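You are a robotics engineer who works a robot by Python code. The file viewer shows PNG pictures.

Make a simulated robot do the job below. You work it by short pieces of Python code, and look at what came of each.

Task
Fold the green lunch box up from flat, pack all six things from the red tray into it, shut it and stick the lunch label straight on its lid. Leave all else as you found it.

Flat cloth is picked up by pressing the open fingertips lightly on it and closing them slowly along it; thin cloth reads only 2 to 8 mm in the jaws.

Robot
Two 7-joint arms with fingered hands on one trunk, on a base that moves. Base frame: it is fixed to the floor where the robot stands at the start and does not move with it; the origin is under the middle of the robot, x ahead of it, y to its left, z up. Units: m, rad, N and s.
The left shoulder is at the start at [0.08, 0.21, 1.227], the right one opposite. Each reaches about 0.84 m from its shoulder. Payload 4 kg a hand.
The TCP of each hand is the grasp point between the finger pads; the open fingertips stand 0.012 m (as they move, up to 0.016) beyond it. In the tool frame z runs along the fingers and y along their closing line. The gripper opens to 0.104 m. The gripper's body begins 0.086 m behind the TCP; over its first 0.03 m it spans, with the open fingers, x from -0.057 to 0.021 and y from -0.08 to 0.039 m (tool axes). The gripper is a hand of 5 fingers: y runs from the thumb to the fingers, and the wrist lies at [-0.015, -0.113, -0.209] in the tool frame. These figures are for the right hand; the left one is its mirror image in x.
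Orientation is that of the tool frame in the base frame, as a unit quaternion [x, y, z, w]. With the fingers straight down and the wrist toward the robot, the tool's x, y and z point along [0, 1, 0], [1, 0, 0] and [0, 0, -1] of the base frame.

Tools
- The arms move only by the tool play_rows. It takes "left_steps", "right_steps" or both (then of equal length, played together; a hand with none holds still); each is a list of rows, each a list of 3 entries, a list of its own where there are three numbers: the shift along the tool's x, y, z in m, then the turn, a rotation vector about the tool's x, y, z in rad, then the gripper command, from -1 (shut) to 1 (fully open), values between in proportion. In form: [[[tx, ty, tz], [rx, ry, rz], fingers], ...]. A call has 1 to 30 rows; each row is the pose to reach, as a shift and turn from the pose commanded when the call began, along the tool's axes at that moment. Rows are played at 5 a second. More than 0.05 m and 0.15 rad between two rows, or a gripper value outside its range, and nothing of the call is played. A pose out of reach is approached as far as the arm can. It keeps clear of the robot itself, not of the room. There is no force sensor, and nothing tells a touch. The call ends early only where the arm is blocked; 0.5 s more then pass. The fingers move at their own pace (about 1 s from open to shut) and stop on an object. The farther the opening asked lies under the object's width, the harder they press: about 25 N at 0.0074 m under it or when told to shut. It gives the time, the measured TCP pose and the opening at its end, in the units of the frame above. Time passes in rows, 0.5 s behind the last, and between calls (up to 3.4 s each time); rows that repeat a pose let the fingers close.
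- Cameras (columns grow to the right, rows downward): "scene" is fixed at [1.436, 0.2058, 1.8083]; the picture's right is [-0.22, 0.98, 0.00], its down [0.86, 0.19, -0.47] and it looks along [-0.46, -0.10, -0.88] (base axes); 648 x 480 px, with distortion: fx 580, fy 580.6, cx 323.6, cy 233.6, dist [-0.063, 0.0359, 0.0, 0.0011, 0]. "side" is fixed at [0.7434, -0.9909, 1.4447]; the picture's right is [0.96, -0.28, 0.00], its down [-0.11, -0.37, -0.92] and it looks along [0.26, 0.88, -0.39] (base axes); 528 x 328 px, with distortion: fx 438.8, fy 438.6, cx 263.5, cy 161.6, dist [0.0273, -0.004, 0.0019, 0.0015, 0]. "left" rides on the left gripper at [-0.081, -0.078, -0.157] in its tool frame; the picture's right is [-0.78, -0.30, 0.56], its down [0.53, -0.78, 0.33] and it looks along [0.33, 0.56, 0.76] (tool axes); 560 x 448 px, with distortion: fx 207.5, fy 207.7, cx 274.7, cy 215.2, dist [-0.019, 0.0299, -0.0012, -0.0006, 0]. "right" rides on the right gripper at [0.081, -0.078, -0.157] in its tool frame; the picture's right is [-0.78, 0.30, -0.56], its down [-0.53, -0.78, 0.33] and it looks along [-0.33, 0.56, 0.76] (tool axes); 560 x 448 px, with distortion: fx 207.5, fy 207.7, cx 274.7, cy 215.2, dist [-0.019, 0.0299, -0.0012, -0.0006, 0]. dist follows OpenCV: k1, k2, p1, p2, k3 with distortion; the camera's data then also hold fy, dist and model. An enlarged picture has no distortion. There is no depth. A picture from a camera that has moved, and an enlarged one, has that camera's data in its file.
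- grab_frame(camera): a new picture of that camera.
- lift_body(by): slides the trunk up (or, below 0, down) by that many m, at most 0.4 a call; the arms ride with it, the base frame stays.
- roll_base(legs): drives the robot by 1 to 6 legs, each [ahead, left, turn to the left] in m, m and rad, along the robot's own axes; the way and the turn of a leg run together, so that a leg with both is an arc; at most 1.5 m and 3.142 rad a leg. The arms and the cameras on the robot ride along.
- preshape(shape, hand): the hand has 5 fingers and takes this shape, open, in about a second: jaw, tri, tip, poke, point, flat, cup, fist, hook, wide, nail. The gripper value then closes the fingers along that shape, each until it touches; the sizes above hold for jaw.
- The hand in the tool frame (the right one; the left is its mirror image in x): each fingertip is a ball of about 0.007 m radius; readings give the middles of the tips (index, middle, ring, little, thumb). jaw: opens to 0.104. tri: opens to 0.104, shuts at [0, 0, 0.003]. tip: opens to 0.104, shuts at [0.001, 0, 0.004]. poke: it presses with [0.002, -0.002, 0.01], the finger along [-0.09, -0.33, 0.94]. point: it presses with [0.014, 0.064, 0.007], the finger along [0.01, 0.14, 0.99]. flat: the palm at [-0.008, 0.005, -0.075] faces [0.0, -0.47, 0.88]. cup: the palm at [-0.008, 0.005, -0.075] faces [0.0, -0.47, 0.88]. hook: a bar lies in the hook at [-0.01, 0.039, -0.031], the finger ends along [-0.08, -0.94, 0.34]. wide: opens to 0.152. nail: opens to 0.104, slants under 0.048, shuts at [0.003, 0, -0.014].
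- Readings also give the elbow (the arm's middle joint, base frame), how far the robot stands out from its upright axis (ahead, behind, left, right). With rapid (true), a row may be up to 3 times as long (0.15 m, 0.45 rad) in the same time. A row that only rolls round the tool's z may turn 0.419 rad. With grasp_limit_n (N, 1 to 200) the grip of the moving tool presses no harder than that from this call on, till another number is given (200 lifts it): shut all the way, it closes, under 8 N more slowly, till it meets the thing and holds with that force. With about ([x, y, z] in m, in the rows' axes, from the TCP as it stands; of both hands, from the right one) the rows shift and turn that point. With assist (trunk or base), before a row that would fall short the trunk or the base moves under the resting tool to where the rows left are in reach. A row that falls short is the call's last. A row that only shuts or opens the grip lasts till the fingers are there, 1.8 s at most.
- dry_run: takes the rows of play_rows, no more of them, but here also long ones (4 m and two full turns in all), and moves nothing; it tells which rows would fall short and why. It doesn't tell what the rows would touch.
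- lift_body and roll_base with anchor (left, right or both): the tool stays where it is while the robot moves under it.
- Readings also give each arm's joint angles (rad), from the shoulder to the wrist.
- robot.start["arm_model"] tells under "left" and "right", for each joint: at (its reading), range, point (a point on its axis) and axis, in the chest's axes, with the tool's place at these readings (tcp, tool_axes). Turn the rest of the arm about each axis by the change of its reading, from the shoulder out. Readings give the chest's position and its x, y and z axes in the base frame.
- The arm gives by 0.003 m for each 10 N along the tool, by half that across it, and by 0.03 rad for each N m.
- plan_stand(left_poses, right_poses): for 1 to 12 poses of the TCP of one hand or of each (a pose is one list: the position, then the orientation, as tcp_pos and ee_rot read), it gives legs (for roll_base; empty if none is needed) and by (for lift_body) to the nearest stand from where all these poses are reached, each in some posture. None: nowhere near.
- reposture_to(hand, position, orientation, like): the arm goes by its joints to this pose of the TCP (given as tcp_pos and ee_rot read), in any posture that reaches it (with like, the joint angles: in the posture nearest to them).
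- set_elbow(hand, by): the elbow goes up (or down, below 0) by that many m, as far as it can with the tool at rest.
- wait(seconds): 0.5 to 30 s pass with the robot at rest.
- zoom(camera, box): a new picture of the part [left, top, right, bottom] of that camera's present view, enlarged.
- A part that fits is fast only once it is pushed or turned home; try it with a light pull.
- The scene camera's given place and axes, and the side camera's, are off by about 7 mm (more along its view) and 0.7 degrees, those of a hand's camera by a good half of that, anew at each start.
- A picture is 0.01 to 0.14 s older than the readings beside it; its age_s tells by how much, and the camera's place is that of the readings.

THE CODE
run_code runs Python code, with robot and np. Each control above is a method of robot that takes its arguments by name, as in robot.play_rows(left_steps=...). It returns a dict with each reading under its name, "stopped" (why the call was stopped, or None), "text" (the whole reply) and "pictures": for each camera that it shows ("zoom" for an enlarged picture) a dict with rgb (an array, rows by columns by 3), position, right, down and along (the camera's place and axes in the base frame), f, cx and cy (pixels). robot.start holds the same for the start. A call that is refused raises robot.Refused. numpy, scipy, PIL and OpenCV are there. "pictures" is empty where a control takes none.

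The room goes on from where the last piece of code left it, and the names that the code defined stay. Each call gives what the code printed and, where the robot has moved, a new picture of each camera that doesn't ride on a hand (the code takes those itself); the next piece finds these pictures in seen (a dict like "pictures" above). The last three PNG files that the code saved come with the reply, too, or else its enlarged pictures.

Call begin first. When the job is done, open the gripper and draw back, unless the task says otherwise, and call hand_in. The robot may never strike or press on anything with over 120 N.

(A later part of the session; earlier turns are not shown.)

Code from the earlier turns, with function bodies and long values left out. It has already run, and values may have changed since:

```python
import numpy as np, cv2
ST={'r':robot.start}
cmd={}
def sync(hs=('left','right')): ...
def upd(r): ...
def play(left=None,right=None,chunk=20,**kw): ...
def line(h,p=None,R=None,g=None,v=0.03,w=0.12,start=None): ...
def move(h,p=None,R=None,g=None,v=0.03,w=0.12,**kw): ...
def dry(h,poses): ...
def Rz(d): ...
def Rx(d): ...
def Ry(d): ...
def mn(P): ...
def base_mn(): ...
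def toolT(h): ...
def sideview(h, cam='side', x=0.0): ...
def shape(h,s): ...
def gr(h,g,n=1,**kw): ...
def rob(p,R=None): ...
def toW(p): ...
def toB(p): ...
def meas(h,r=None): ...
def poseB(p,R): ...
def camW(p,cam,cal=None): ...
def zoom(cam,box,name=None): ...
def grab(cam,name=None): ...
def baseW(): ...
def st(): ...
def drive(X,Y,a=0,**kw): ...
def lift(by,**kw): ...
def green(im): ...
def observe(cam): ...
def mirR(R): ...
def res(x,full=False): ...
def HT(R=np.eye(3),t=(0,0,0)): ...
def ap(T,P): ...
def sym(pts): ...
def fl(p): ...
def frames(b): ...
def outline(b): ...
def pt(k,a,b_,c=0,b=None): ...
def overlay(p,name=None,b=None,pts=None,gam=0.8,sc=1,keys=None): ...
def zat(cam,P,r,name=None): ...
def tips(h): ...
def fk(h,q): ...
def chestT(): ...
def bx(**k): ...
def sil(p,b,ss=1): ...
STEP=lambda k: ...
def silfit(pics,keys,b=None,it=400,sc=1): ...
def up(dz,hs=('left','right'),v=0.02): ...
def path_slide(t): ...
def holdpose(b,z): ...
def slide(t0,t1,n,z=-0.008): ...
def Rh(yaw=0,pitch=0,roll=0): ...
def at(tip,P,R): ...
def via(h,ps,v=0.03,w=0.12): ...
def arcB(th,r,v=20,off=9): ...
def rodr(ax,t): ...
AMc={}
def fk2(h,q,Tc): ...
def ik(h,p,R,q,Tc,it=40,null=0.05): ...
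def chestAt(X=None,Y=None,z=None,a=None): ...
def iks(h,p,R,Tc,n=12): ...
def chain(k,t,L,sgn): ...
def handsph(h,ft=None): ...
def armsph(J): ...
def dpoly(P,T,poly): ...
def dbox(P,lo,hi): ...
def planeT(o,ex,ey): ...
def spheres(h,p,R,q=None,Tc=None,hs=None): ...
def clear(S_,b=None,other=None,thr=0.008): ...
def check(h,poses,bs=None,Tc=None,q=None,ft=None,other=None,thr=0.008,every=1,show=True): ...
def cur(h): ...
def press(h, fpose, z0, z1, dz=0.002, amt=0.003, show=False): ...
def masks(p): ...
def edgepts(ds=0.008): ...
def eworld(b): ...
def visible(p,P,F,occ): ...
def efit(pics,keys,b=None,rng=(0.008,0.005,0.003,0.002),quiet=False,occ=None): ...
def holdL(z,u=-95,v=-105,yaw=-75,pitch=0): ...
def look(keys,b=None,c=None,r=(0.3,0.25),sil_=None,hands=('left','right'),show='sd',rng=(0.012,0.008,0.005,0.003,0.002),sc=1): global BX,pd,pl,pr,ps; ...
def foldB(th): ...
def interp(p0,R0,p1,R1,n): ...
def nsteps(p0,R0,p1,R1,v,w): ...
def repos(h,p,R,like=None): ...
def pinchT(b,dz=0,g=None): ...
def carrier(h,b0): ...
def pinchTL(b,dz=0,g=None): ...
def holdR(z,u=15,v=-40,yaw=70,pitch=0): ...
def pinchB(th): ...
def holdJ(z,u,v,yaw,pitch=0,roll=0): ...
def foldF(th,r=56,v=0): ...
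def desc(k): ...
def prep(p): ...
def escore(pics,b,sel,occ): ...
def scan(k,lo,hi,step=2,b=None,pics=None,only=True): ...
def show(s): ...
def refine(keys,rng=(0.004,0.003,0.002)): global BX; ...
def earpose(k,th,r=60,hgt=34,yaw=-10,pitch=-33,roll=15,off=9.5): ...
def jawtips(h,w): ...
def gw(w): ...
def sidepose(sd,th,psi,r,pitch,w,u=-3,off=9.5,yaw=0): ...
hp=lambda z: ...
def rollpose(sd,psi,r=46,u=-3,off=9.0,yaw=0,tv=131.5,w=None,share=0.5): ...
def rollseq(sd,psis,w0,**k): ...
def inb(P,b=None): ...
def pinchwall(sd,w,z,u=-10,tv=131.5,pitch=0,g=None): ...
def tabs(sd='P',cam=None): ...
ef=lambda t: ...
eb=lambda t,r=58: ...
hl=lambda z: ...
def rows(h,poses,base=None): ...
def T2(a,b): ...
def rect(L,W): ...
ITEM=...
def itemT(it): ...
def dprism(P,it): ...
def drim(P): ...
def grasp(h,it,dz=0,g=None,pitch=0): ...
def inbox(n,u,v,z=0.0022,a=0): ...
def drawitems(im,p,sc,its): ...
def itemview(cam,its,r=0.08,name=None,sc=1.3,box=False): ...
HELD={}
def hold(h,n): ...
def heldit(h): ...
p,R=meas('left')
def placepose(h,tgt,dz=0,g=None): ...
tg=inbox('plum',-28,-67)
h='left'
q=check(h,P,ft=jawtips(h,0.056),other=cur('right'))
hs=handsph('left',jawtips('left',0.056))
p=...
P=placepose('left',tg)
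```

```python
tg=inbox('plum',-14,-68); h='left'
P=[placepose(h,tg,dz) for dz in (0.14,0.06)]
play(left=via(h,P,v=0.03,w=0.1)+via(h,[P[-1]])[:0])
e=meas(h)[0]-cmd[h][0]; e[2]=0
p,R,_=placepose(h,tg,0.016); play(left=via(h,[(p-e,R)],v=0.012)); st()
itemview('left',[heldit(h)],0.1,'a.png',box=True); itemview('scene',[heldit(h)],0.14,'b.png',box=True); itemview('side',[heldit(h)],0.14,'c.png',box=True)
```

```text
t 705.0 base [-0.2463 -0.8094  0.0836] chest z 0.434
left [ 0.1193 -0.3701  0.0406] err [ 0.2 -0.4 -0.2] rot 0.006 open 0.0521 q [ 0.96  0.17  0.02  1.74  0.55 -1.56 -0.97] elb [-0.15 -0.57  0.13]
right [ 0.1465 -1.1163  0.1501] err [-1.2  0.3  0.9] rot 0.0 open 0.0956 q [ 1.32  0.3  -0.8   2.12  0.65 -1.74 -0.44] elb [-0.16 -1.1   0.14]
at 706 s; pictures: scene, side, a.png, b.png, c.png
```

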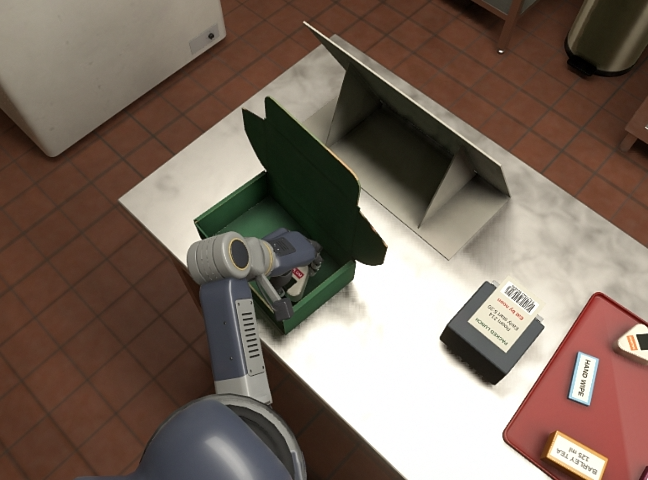

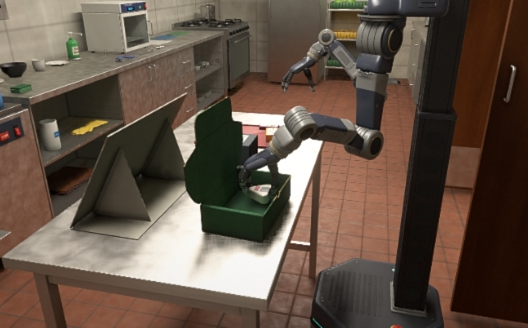

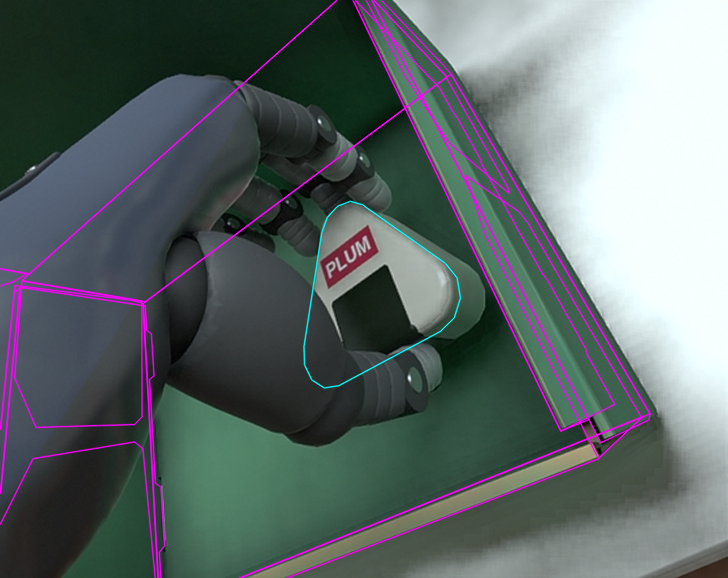

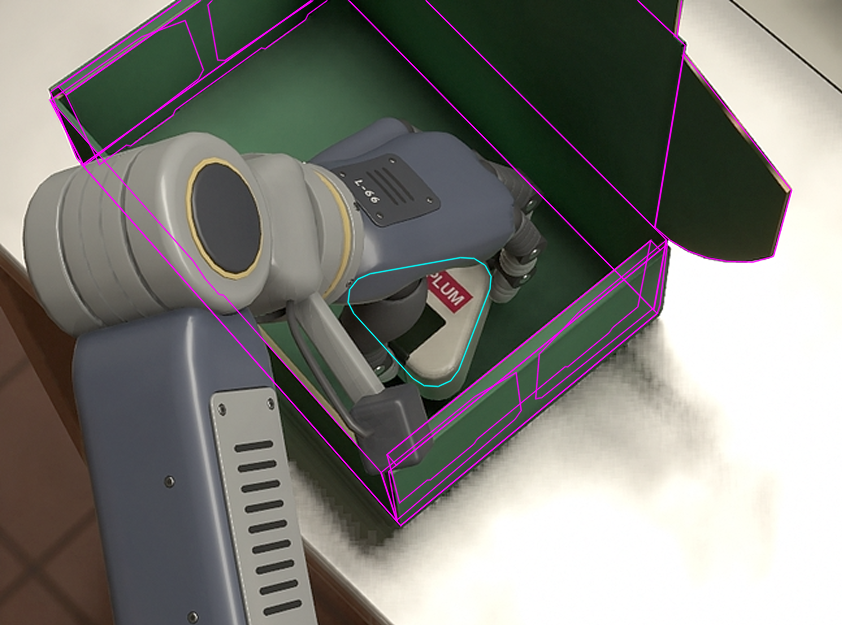

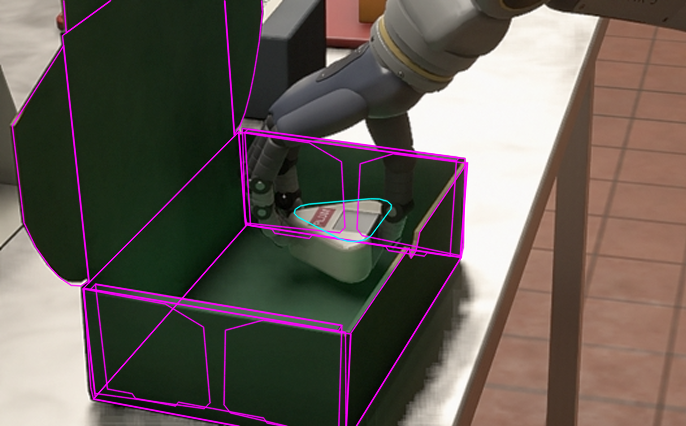

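```python
p,R,_=placepose(h,tg,0.001); play(left=via(h,[(p-e,R)],v=0.006)); st()
gr(h,gw(0.072),1); 
play(left=via(h,[(p-e+[0,0,0.05],R),(p-e+[0,0,0.15],R)],v=0.02))
ITEM['plum']=tg
play(left=via(h,[(np.array([0.08,-0.56,0.19]),Rh(10))],v=0.03)); st()
itemview('scene',[tg],0.14,'b.png',box=True); itemview('side',[tg],0.14,'c.png',box=True)
```

```text
t 709.5 base [-0.2463 -0.8094  0.0836] chest z 0.434
left [ 0.1192 -0.3724  0.0258] err [ 0.2 -2.6 -0. ] rot 0.006 open 0.0522 q [ 0.96  0.15  0.02  1.71  0.55 -1.52 -1.  ] elb [-0.15 -0.58  0.14]
right [ 0.1466 -1.1162  0.1501] err [-1.1  0.4  0.9] rot 0.0 open 0.0956 q [ 1.32  0.3  -0.8   2.12  0.65 -1.74 -0.44] elb [-0.16 -1.1   0.14]
t 714.6 base [-0.2463 -0.8094  0.0836] chest z 0.432
left [ 0.0838 -0.5471  0.1904] err [ 3.8 12.9  0.4] rot 0.024 open 0.0745 q [ 0.56  0.08 -0.21  2.52  0.14 -1.96 -0.1 ] elb [-0.16 -0.6   0.13]
right [ 0.1466 -1.1166  0.1499] err [-1.2 -0.   0.7] rot 0.0 open 0.0956 q [ 1.32  0.3  -0.8   2.12  0.65 -1.74 -0.44] elb [-0.16 -1.1   0.14]
at 715 s; pictures: scene, side, b.png, c.png
```

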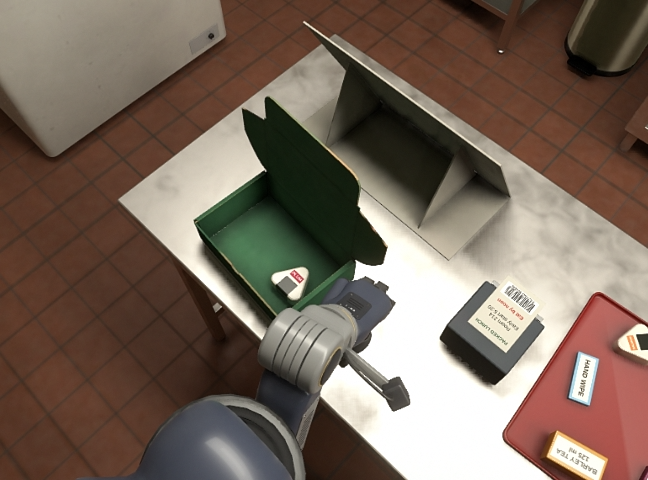

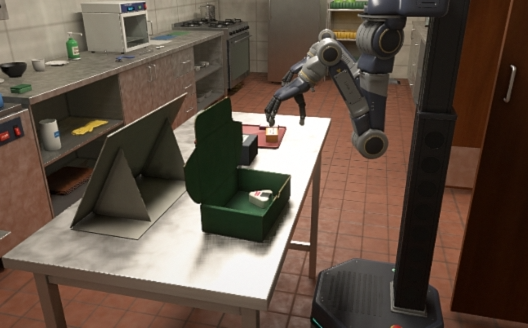

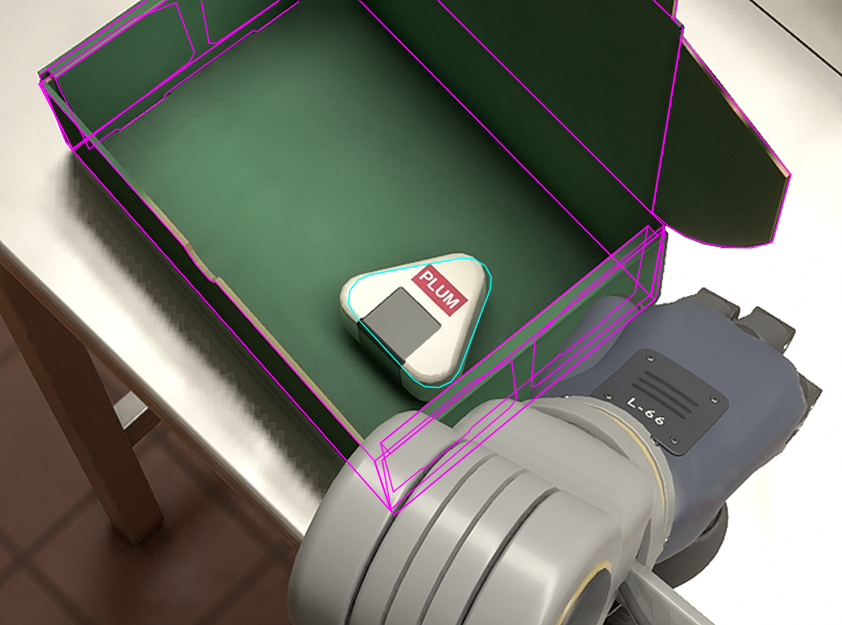

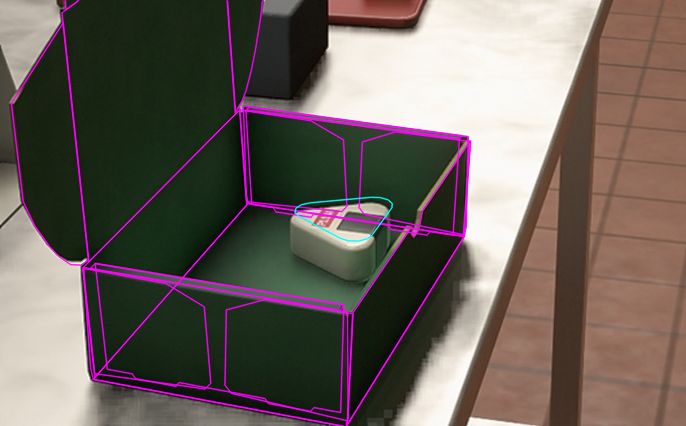

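```python
ITEM['plum']=inbox('plum',-15,-64.5)
h='left'; it=ITEM['salmon']; w=it['w']+0.016
for X in (-0.246,-0.20):
    Tc=chestAt(X=X,Y=-0.815)
    P=[(cmd[h][0],cmd[h][1])]+[grasp(h,it,dz) for dz in (0.13,0.05,0)]
    q=check(h,P,ft=jawtips(h,w),Tc=Tc)
    tg=inbox('salmon',16,-8)
    P=[grasp(h,it,0.14)]+[grasp(h,tg,dz) for dz in (0.14,0.05,0)]
    q=check(h,P,ft=jawtips(h,0.066),Tc=Tc,q=q)
```

```text
0 [ 0.08 -0.56  0.19]  q [ 0.5  0.1 -0.2  2.5  0.1 -2.  -0. ] elb [-0.17 -0.6   0.13] {}
1 [ 0.445 -0.866  0.158]  q [-0.4  1.3 -0.5  0.4 -0.  -1.3  1. ] elb [ 0.09 -0.71  0.33] {}
2 [ 0.445 -0.866  0.078]  q [-0.5  1.2 -0.5  0.2 -0.  -1.   1.1] elb [ 0.08 -0.72  0.32] {}
3 [ 0.445 -0.866  0.028] IKERR 0.011 q [-0.5  1.2 -0.6  0.1 -0.1 -0.9  1.1] elb [ 0.08 -0.73  0.31] {'index-salmon': 7, 'middle-salmon': 7, 'thumb-salmon': 7, 'index-rim': 3, 'middle-rim': 1, 'ring-rim': 6}
0 [ 0.445 -0.866  0.168]  q [-0.4  1.3 -0.5  0.4 -0.  -1.3  1. ] elb [ 0.09 -0.71  0.33] {}
1 [ 0.154 -0.314  0.168]  q [ 1.2  0.6 -0.3  1.6  0.7 -1.8 -0.7] elb [-0.11 -0.45  0.18] {'middle-L': 3, 'ring-L': 6}
2 [ 0.154 -0.314  0.078]  q [ 1.1  0.4 -0.2  1.5  0.6 -1.6 -0.9] elb [-0.13 -0.5   0.15] {'index-L': 6, 'middle-L': -1, 'ring-L': 2, 'little-L': 6}
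3 [ 0.154 -0.314  0.028]  q [ 1.1  0.4 -0.2  1.4  0.6 -1.4 -1. ] elb [-0.13 -0.52  0.15] {'index-B': 4, 'middle-B': -3, 'ring-B': 0, 'little-B': 3, 'index-L': 7, 'middle-L': -2, 'ring-L': 2, 'little-L': 7}
0 [ 0.08 -0.56  0.19] IKERR 0.043 q [ 0.6 -0.1 -0.1  2.5  0.2 -1.9 -0.2] elb [-0.16 -0.62  0.13] {}
1 [ 0.445 -0.866  0.158]  q [-0.3  1.1 -0.6  0.8 -0.  -1.5  1. ] elb [ 0.13 -0.68  0.29] {}
2 [ 0.445 -0.866  0.078]  q [-0.4  1.  -0.6  0.6 -0.  -1.3  1.1] elb [ 0.11 -0.68  0.27] {}
3 [ 0.445 -0.866  0.028]  q [-0.4  1.  -0.6  0.5 -0.1 -1.1  1.2] elb [ 0.11 -0.69  0.26] {'index-salmon': 7, 'middle-salmon': 7, 'thumb-salmon': 7, 'index-rim': 3, 'middle-rim': 1, 'ring-rim': 6}
0 [ 0.445 -0.866  0.168]  q [-0.3  1.1 -0.6  0.8 -0.  -1.5  1. ] elb [ 0.13 -0.68  0.29] {}
1 [ 0.154 -0.314  0.168]  q [ 1.4  0.6 -0.4  1.7  0.8 -1.8 -0.7] elb [-0.1  -0.46  0.17] {'middle-L': 3, 'ring-L': 6}
2 [ 0.154 -0.314  0.078]  q [ 1.2  0.4 -0.2  1.6  0.6 -1.7 -1. ] elb [-0.09 -0.52  0.15] {'index-L': 6, 'middle-L': -1, 'ring-L': 2, 'little-L': 6}
3 [ 0.154 -0.314  0.028]  q [ 1.2  0.3 -0.2  1.5  0.6 -1.5 -1.1] elb [-0.1  -0.54  0.14] {'index-B': 4, 'middle-B': -3, 'ring-B': 0, 'little-B': 3, 'index-L': 7, 'middle-L': -2, 'ring-L': 2, 'little-L': 7}
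at 715 s; pictures: none, as the robot has not moved
```

```python
h='left'; it=ITEM['salmon']; w=it['w']+0.016
p,R,_=grasp(h,it,0.13); P=[(np.array([0.16,-0.66,0.18]),Rh(10),gw(w)),(p-[0.05,0,0],R,gw(w))]
check(h,[cmd[h]]+P,ft=jawtips(h,w),other=cur('right'))
play(left=via(h,P,v=0.03)); drive(-0.205,-0.812)
play(left=via(h,[grasp(h,it,0.1,gw(w)),grasp(h,it,0.03,gw(w))],v=0.02)); st()
itemview('left',[it],0.09,'a.png'); itemview('right',[it],0.09,'b.png')
```

```text
0 [ 0.08 -0.56  0.19]  q [ 0.5  0.1 -0.3  2.5  0.1 -2.  -0. ] elb [-0.17 -0.6   0.13] {}
1 [ 0.16 -0.66  0.18]  q [ 0.2  0.3 -0.5  2.2 -0.2 -1.9  0.4] elb [-0.1  -0.58  0.14] {}
2 [ 0.395 -0.866  0.158]  q [-0.4  1.1 -0.6  0.8 -0.  -1.5  1.1] elb [ 0.08 -0.68  0.28] {}
base [-0.2022 -0.8149 -0.031 ] [0.704, 0.27, 0.292, 0.4]
t 725.1 base [-0.2024 -0.8148 -0.031 ] chest z 0.434
left [ 0.4443 -0.8637  0.0595] err [-0.9  2.4  1. ] rot 0.006 open 0.0777 q [-0.4   0.99 -0.48  0.64 -0.16 -1.24  1.09] elb [ 0.1  -0.69  0.25]
right [ 0.1876 -1.1203  0.1491] err [-1.6  0.9  1.3] rot 0.002 open 0.0956 q [ 1.32  0.3  -0.8   2.12  0.65 -1.74 -0.45] elb [-0.12 -1.1   0.14]
at 726 s; pictures: scene, side, a.png, b.png
```

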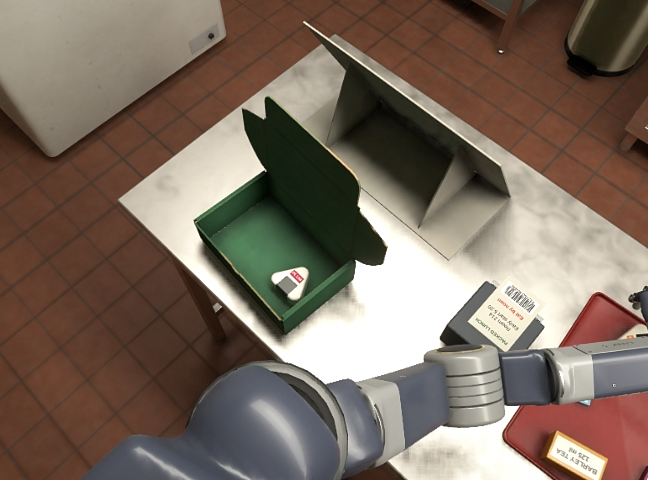

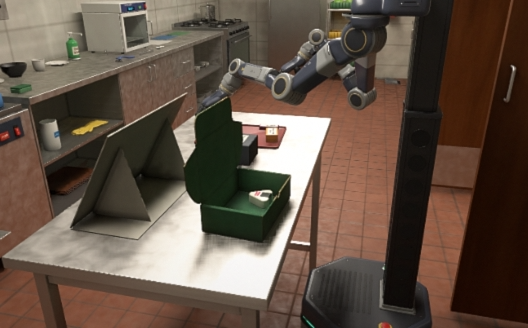

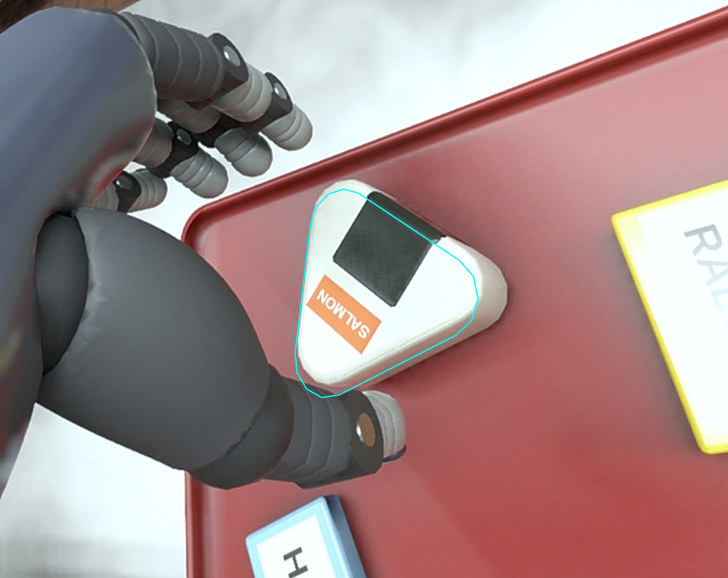

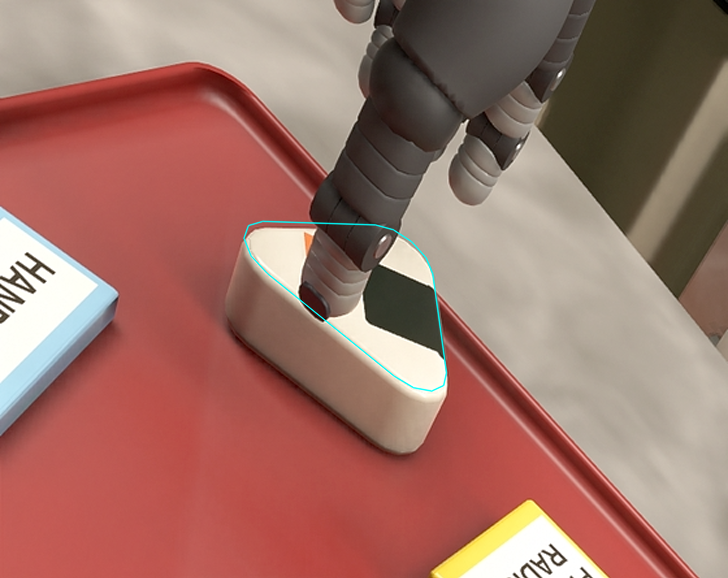

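```python
def shift(it,du,dv,da=0):
    it['c']=list(np.array(it['c'])+(Rz(it['a'])@[du/1000,dv/1000,0])[:2]); it['a']+=da
shift(it,3,-1.0); it['H']=0.029
itemview('left',[it],0.06,'a.png'); itemview('right',[it],0.06,'b.png')
```

```text
at 729 s; pictures: a.png, b.png
```

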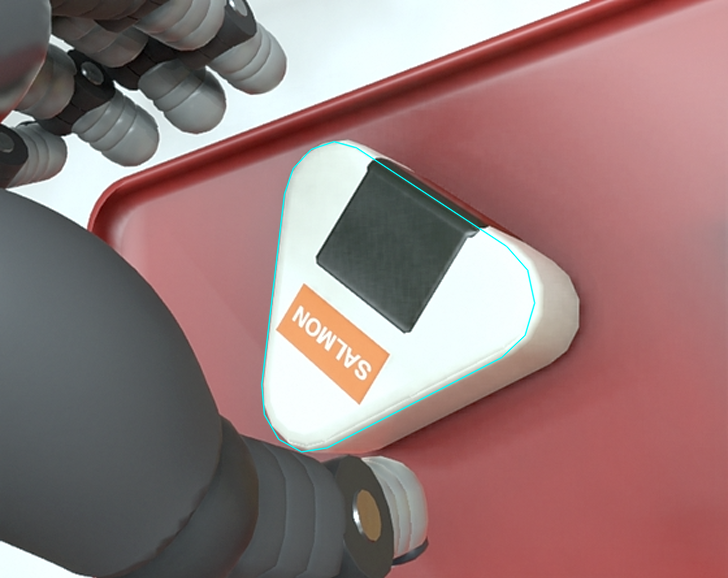

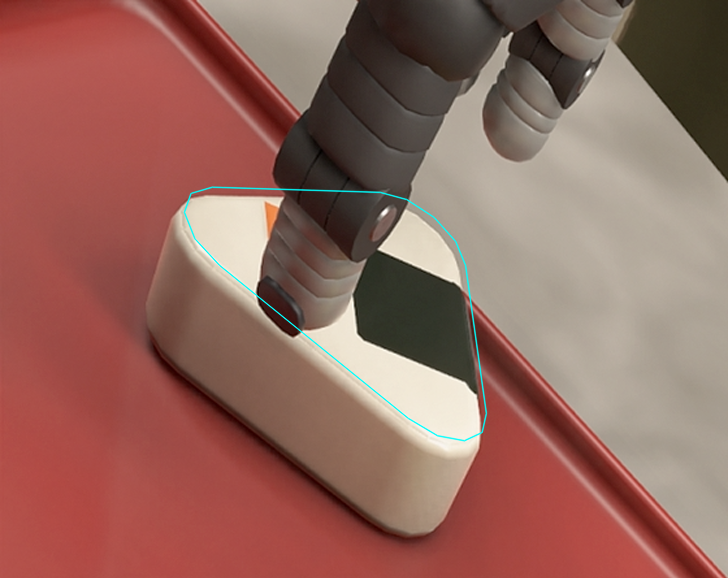

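```python
it['d']=0.011; it['gx']=0.002
for w_,dz in ((0.0756,0.005),(0.0756,0.0),(0.064,0.0),(0.056,0)):
    check(h,[grasp(h,it,dz)],ft=jawtips(h,w_))
```

```text
0 [ 0.448 -0.866  0.029]  q [-0.4  1.  -0.5  0.5 -0.2 -1.1  1.1] elb [ 0.1  -0.7   0.26] {'index-salmon': 6, 'middle-salmon': 7, 'thumb-salmon': 7, 'index-rim': 3, 'middle-rim': 2, 'ring-rim': 6}
0 [ 0.448 -0.866  0.024]  q [-0.4  1.  -0.5  0.5 -0.2 -1.1  1.2] elb [ 0.1  -0.7   0.26] {'index-salmon': 6, 'middle-salmon': 7, 'thumb-salmon': 7, 'index-rim': -2, 'middle-rim': -3, 'ring-rim': 1}
0 [ 0.448 -0.866  0.024]  q [-0.4  1.  -0.5  0.5 -0.2 -1.1  1.2] elb [ 0.1  -0.7   0.26] {'index-salmon': 1, 'middle-salmon': 2, 'thumb-salmon': 2, 'index-rim': -2, 'middle-rim': -2, 'ring-rim': 3}
0 [ 0.448 -0.866  0.024]  q [-0.4  1.  -0.5  0.5 -0.2 -1.1  1.2] elb [ 0.1  -0.7   0.26] {'index-salmon': -3, 'middle-salmon': -2, 'thumb-salmon': -2, 'index-rim': -1, 'middle-rim': 1, 'ring-rim': 6}
at 729 s; pictures: none, as the robot has not moved
```

```python
def goto(h,ps,v=0.008,n=2,tol=0.0008):
    # reach the pose, correcting the steady error
    play(**{h:via(h,[ps],v=v)})
    for k in range(n):
        e=meas(h)[0]-ps[0]
        if np.linalg.norm(e)<tol: break
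        play(**{h:[(cmd[h][0]-e*0.8,ps[1])]})
    return meas(h)[0]-ps[0]
print(goto(h,grasp(h,it,0.012,gw(0.075))))
off=cmd[h][0]-meas(h)[0]
p,R,_=grasp(h,it,0.005); play(left=via(h,[(p+off,R)],v=0.006)); print(meas(h)[0]-p)
gr(h,gw(0.065)); p,R,_=grasp(h,it,0.0025); play(left=via(h,[(p+off,R)],v=0.006)); print(meas(h)[0]-p)
print(gr(h,gw(0.047),1,grasp_limit_n=12)); hold(h,'salmon'); print(HELD[h][1].round(4))
up(0.03,[h],v=0.008); print(ST['r'][h+'_opening'])
itemview('left',[heldit(h)],0.07,'a.png'); itemview('right',[heldit(h)],0.07,'b.png')
```

```text
[-0.0005  0.0005 -0.0005]
[-0.001  -0.0011 -0.0005]
[-0.0002 -0.001  -0.0001]
(0.053, [[-0.0059, 0.0349, 0.0034], [0.011, 0.0356, 0.0038], [0.027, 0.0289, 0.0013], [0.0419, 0.0308, -0.0117], [0.0, -0.0342, 0.0034]])
[[ 0.0048  1.      0.0025  0.0023]
 [ 1.     -0.0048 -0.0031 -0.0042]
 [-0.0031  0.0025 -1.      0.0233]
 [ 0.      0.      0.      1.    ]]
0.0526
at 739 s; pictures: scene, side, a.png, b.png
```

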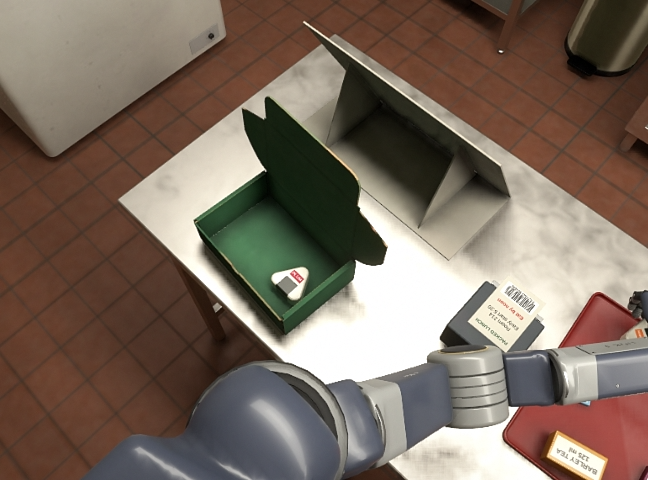

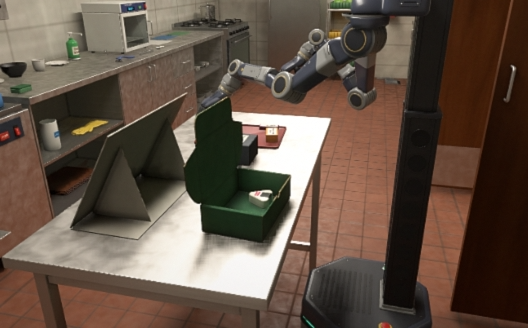

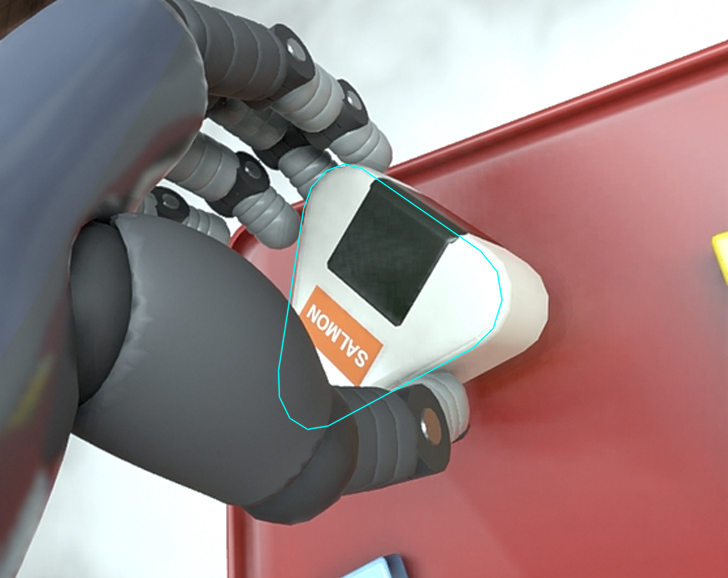

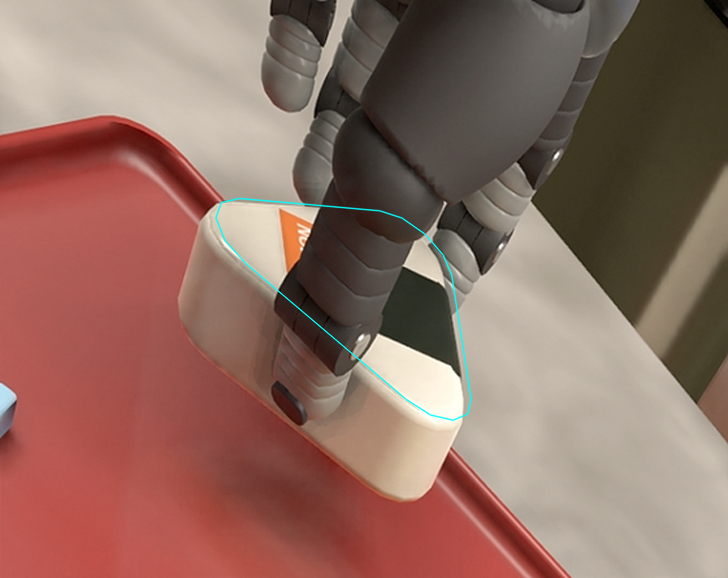

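```python
ITEM['salmon']['z']=-1
tg=inbox('salmon',3,0)
Tc=chestAt(z=chestT()[2,3]+0.08)
def route(h,tg,z=0.15):
    pp=placepose(h,tg,0); R=pp[1]
    return [(np.array([0.20,-0.76,z+0.01]),R),(np.array([0.125,-0.60,z]),R),(np.array([0.11,-0.45,z]),R),(np.array([pp[0][0]-0.01,pp[0][1],z]),R)]
P=[(cmd[h][0]+[0,0,0.10],cmd[h][1])]+route(h,tg)+[placepose(h,tg,dz) for dz in (0.06,0.0)]
q=check(h,P,ft=jawtips(h,0.056),Tc=Tc)
check(h,P[-1:],ft=jawtips(h,0.068),Tc=Tc,q=q)
```

```text
0 [ 0.448 -0.868  0.155]  q [-0.4  1.  -0.5  0.6 -0.2 -1.2  1.1] elb [ 0.11 -0.69  0.34] {}
1 [ 0.2  -0.76  0.16]  q [ 0.   0.1 -0.6  2.  -0.3 -1.5  0.4] elb [-0.12 -0.59  0.21] {}
2 [ 0.125 -0.6    0.15 ]  q [ 0.3 -0.4 -0.1  2.3  0.2 -1.3 -0.3] elb [-0.26 -0.64  0.25] {}
3 [ 0.11 -0.45  0.15]  q [ 0.5 -0.1  0.4  2.1  0.6 -1.6 -0.9] elb [-0.16 -0.63  0.22] {}
4 [ 0.131 -0.305  0.15 ]  q [ 0.7  0.4  0.6  1.6  0.4 -1.8 -1.2] elb [-0.04 -0.55  0.23] {}
5 [ 0.141 -0.305  0.085]  q [ 0.7  0.3  0.6  1.5  0.4 -1.6 -1.3] elb [-0.05 -0.56  0.23] {}
6 [ 0.141 -0.305  0.025]  q [ 0.7  0.3  0.6  1.3  0.5 -1.4 -1.4] elb [-0.06 -0.57  0.22] {}
0 [ 0.141 -0.305  0.025]  q [ 0.7  0.3  0.6  1.3  0.5 -1.4 -1.4] elb [-0.06 -0.57  0.22] {}
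at 739 s; pictures: none, as the robot has not moved
```

```python
print(np.round(AMc['left'][3],2).tolist())
lift(0.08)
P=[(cmd[h][0]+[0,0,0.02],cmd[h][1])]+route(h,tg)+[placepose(h,tg,0.06)]
ok=play(left=via(h,P,v=0.03,w=0.1))
if ok: print(goto(h,placepose(h,tg,0.012),v=0.012))
st()
itemview('left',[heldit(h),ITEM['plum']],0.1,'a.png',box=True); itemview('side',[heldit(h)],0.14,'c.png',box=True)
```

```text
[[-1.87, 1.87], [-1.15, 2.16], [-2.57, 2.57], [0.03, 2.57], [-2.86, 2.86], [-2.01, 2.01], [-3.0, 3.0]]
[ 0.0004 -0.0004  0.0005]
t 752.7 base [-0.2024 -0.8148 -0.031 ] chest z 0.512
left [ 0.1416 -0.305   0.038 ] err [-1.3 -1.7 -1.4] rot 0.007 open 0.0521 q [ 0.69  0.29  0.58  1.35  0.48 -1.45 -1.36] elb [-0.06 -0.57  0.22]
right [ 0.1878 -1.119   0.2292] err [-0.9  2.6  1.7] rot 0.003 open 0.0956 q [ 1.31  0.3  -0.8   2.12  0.65 -1.74 -0.44] elb [-0.12 -1.1   0.22]
at 754 s; pictures: scene, side, a.png, c.png
```

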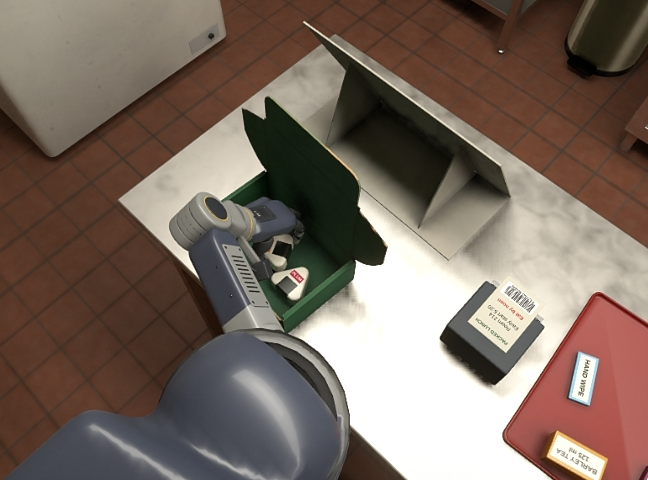

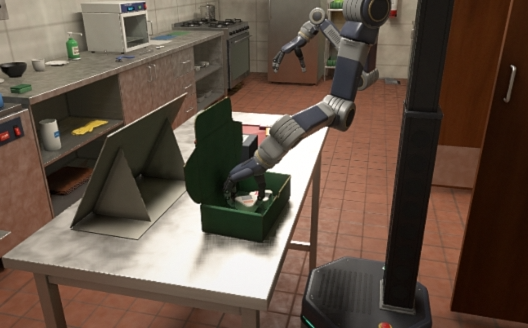

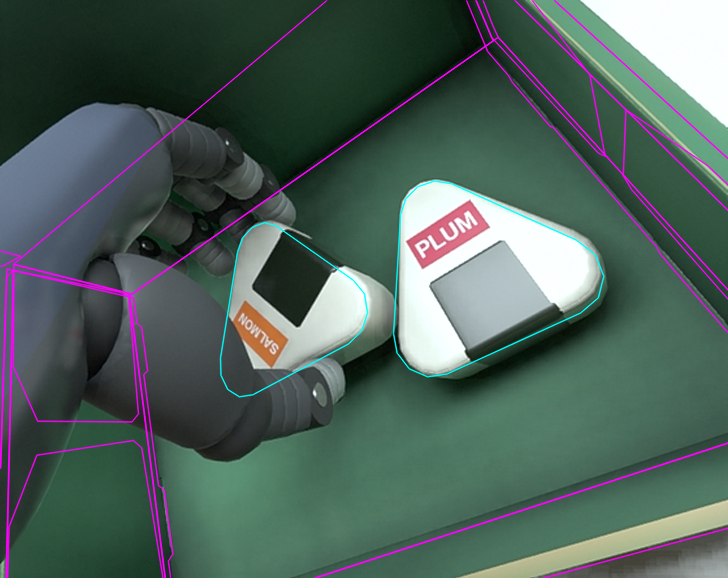

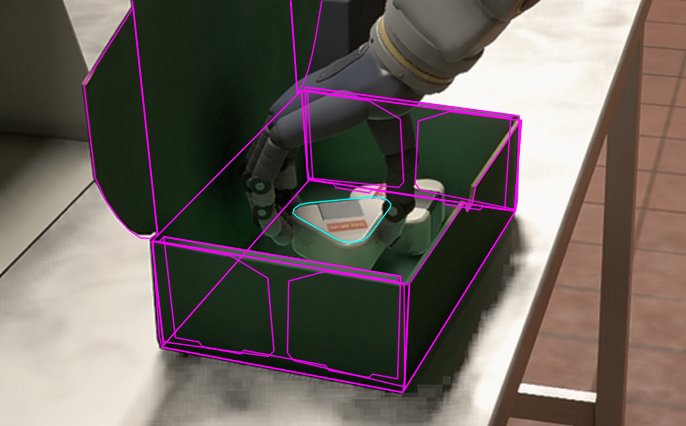

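```python
off=cmd[h][0]-meas(h)[0]; p,R,_=placepose(h,tg,0.0005)
play(left=via(h,[(p+off,R)],v=0.006)); print(meas(h)[0]-p)
gr(h,gw(0.070),1)
play(left=via(h,[(p+[0,0,0.04],R),(p+[-0.01,0,0.13],R)],v=0.02))
ITEM['salmon']=tg
itemview('left',[tg,ITEM['plum']],0.12,'a.png',box=True)
it=ITEM['tea']; it['a']=102.6-180; it['d']=0.012
w=0.100
back=route(h,tg)[::-1][1:]
P=[cmd[h]]+back+[grasp(h,it,dz) for dz in (0.12,0.05,0)]
q=check(h,P,ft=jawtips(h,w))
t2=inbox('tea',0,62)
P=[grasp(h,t2,dz) for dz in (0.13,0.05,0)]
check(h,P,ft=jawtips(h,0.092))
```

```text
[-0.0001  0.0003  0.0005]
0 [ 0.131 -0.305  0.156]  q [ 0.7  0.4  0.5  1.6  0.4 -1.8 -1.2] elb [-0.04 -0.54  0.23] {}
1 [ 0.11 -0.45  0.15]  q [ 0.4 -0.1  0.5  2.1  0.6 -1.6 -0.9] elb [-0.17 -0.63  0.22] {}
2 [ 0.125 -0.6    0.15 ]  q [ 0.2 -0.4 -0.   2.3  0.2 -1.3 -0.3] elb [-0.26 -0.63  0.24] {}
3 [ 0.2  -0.76  0.16]  q [-0.   0.1 -0.6  2.  -0.3 -1.5  0.4] elb [-0.12 -0.59  0.21] {}
4 [ 0.203 -0.891  0.147]  q [-0.   0.4 -0.6  1.6  0.6 -1.4 -0.6] elb [-0.01 -0.59  0.23] {}
5 [ 0.203 -0.891  0.077]  q [-0.   0.3 -0.6  1.4  0.6 -1.2 -0.7] elb [-0.04 -0.59  0.22] {}
6 [ 0.203 -0.891  0.027]  q [-0.   0.3 -0.7  1.3  0.6 -1.1 -0.8] elb [-0.04 -0.59  0.22] {'index-tea': 1, 'middle-tea': 7, 'ring-tea': 8, 'thumb-tea': 7}
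0 [ 0.138 -0.248  0.156]  q [ 0.8  0.6  0.5  1.4  0.4 -1.8 -1.3] elb [-0.01 -0.5   0.25] {}
1 [ 0.138 -0.248  0.076]  q [ 0.8  0.5  0.6  1.2  0.4 -1.6 -1.4] elb [-0.03 -0.52  0.24] {}
2 [ 0.138 -0.248  0.026]  q [ 0.8  0.5  0.6  1.1  0.4 -1.4 -1.5] elb [-0.03 -0.52  0.24] {'thumb-F': 3}
at 760 s; pictures: scene, side, a.png
```

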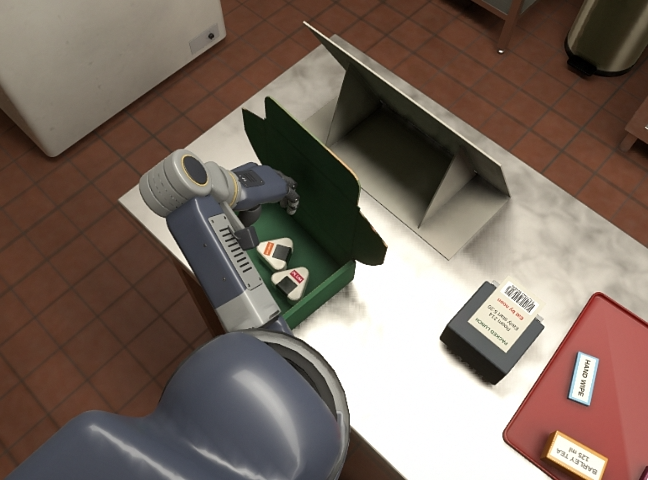

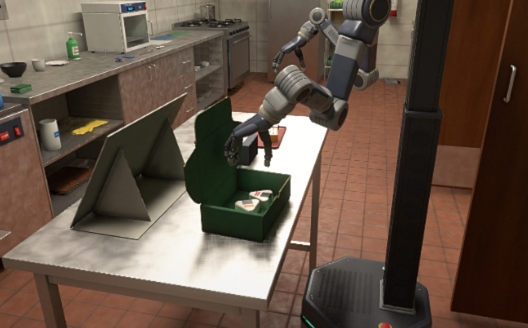

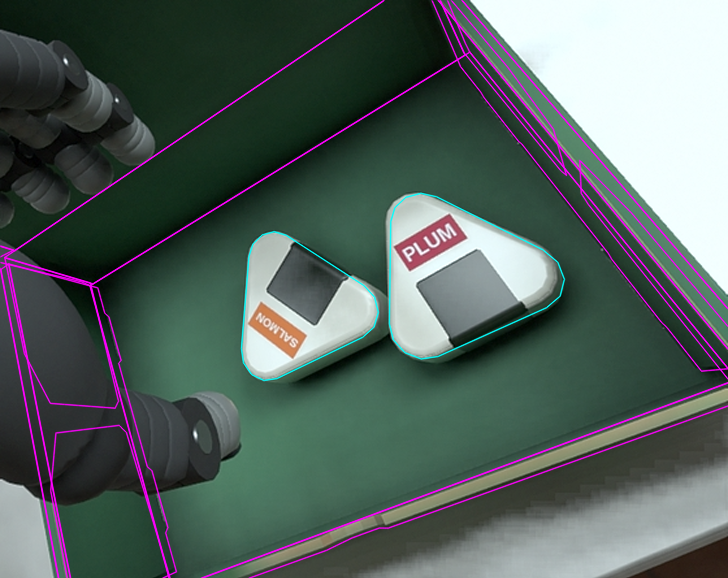

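```python
P=[(p,R,1.0) for p,R in back]+[grasp(h,it,dz,1.0) for dz in (0.12,0.035)]
P[0]=(P[0][0],P[0][1],gw(0.07))
play(left=via(h,P,v=0.035)); st()
itemview('left',[it],0.08,'a.png'); itemview('right',[it],0.08,'b.png'); itemview('scene',[it],0.1,'c.png')
```

```text
t 769.8 base [-0.2024 -0.8148 -0.031 ] chest z 0.513
left [ 0.2015 -0.8922  0.0625] err [-1.5 -1.6  0.5] rot 0.008 open 0.1018 q [-0.    0.33 -0.67  1.4   0.62 -1.16 -0.75] elb [-0.04 -0.59  0.22]
right [ 0.1879 -1.1207  0.2288] err [-0.7  1.   1.3] rot 0.0 open 0.0956 q [ 1.32  0.3  -0.8   2.12  0.65 -1.74 -0.45] elb [-0.12 -1.1   0.22]
at 771 s; pictures: scene, side, a.png, b.png, c.png
```

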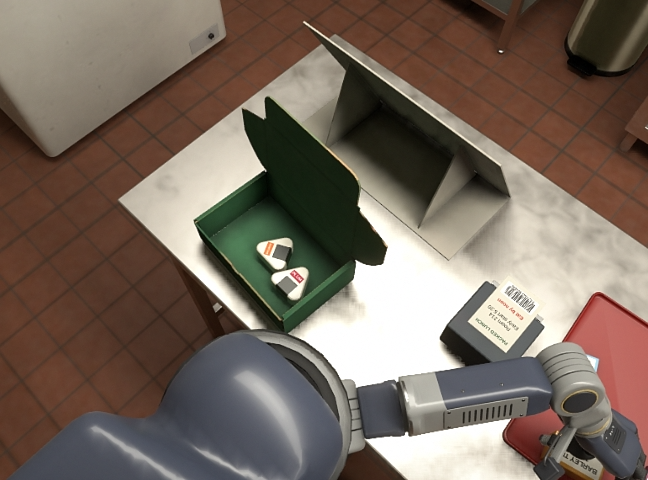

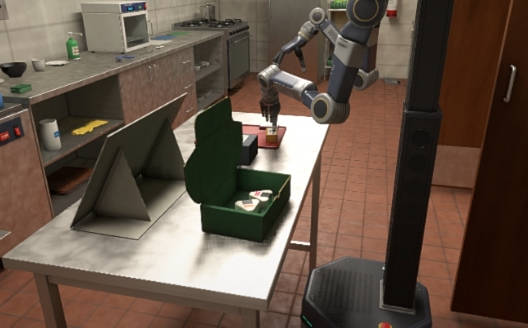

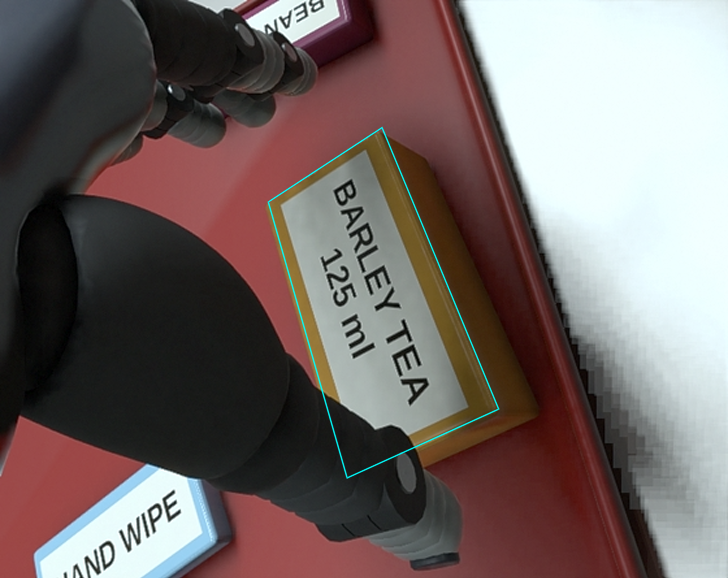

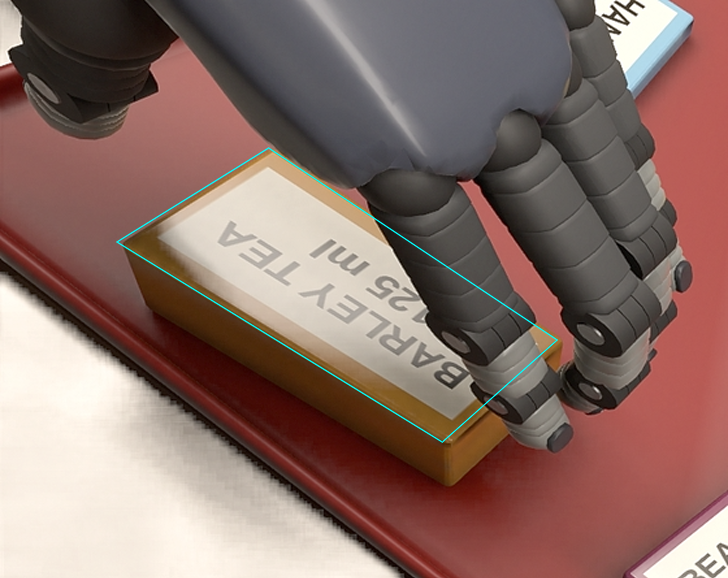

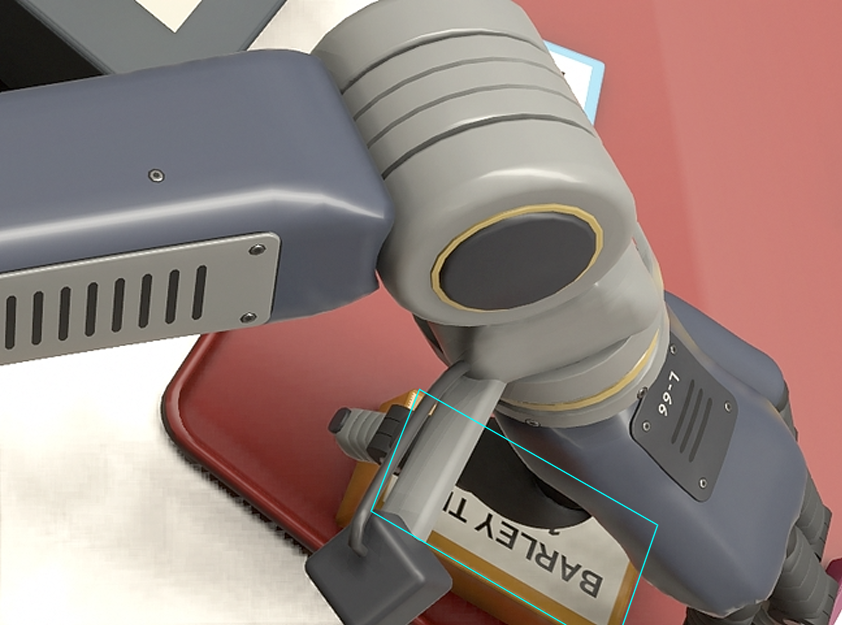

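```python
def pick(h,n,g0,force,dz0=0.012,under=0.012,lift_=0.03):
    it=ITEM[n]
    print(goto(h,grasp(h,it,dz0,g0),v=0.01))
    off=cmd[h][0]-meas(h)[0]
    p,R,_=grasp(h,it,0); play(**{h:via(h,[(p+off,R)],v=0.006)}); print(meas(h)[0]-p, np.round(tips(h)[:,2]*1000,1))
    print(gr(h,gw(it['w']-under),1,grasp_limit_n=force)); hold(h,n); print(HELD[h][1].round(4))
    up(lift_,[h],v=0.008); print(ST['r'][h+'_opening']); ITEM[n]['z']=-1
it['gx']=0.007
pick('left','tea',1.0,14,dz0=0.024)
itemview('left',[heldit(h)],0.08,'a.png'); itemview('right',[heldit(h)],0.08,'b.png')
```

```text
[ 0.0001 -0.0004 -0.0006]
[-0.0002  0.0005 -0.0014] [23.1 22.9 25.6 44.7 24.3]
(0.0838, [[-0.0058, 0.0479, 0.004], [0.0105, 0.0496, 0.0039], [0.0286, 0.0481, 0.0006], [0.0424, 0.0471, -0.0138], [-0.001, -0.0474, 0.0041]])
[[-0.0079  1.      0.0003  0.0069]
 [ 1.      0.0079  0.002   0.0003]
 [ 0.002   0.0003 -1.      0.0228]
 [ 0.      0.      0.      1.    ]]
0.0838
at 779 s; pictures: scene, side, a.png, b.png
```

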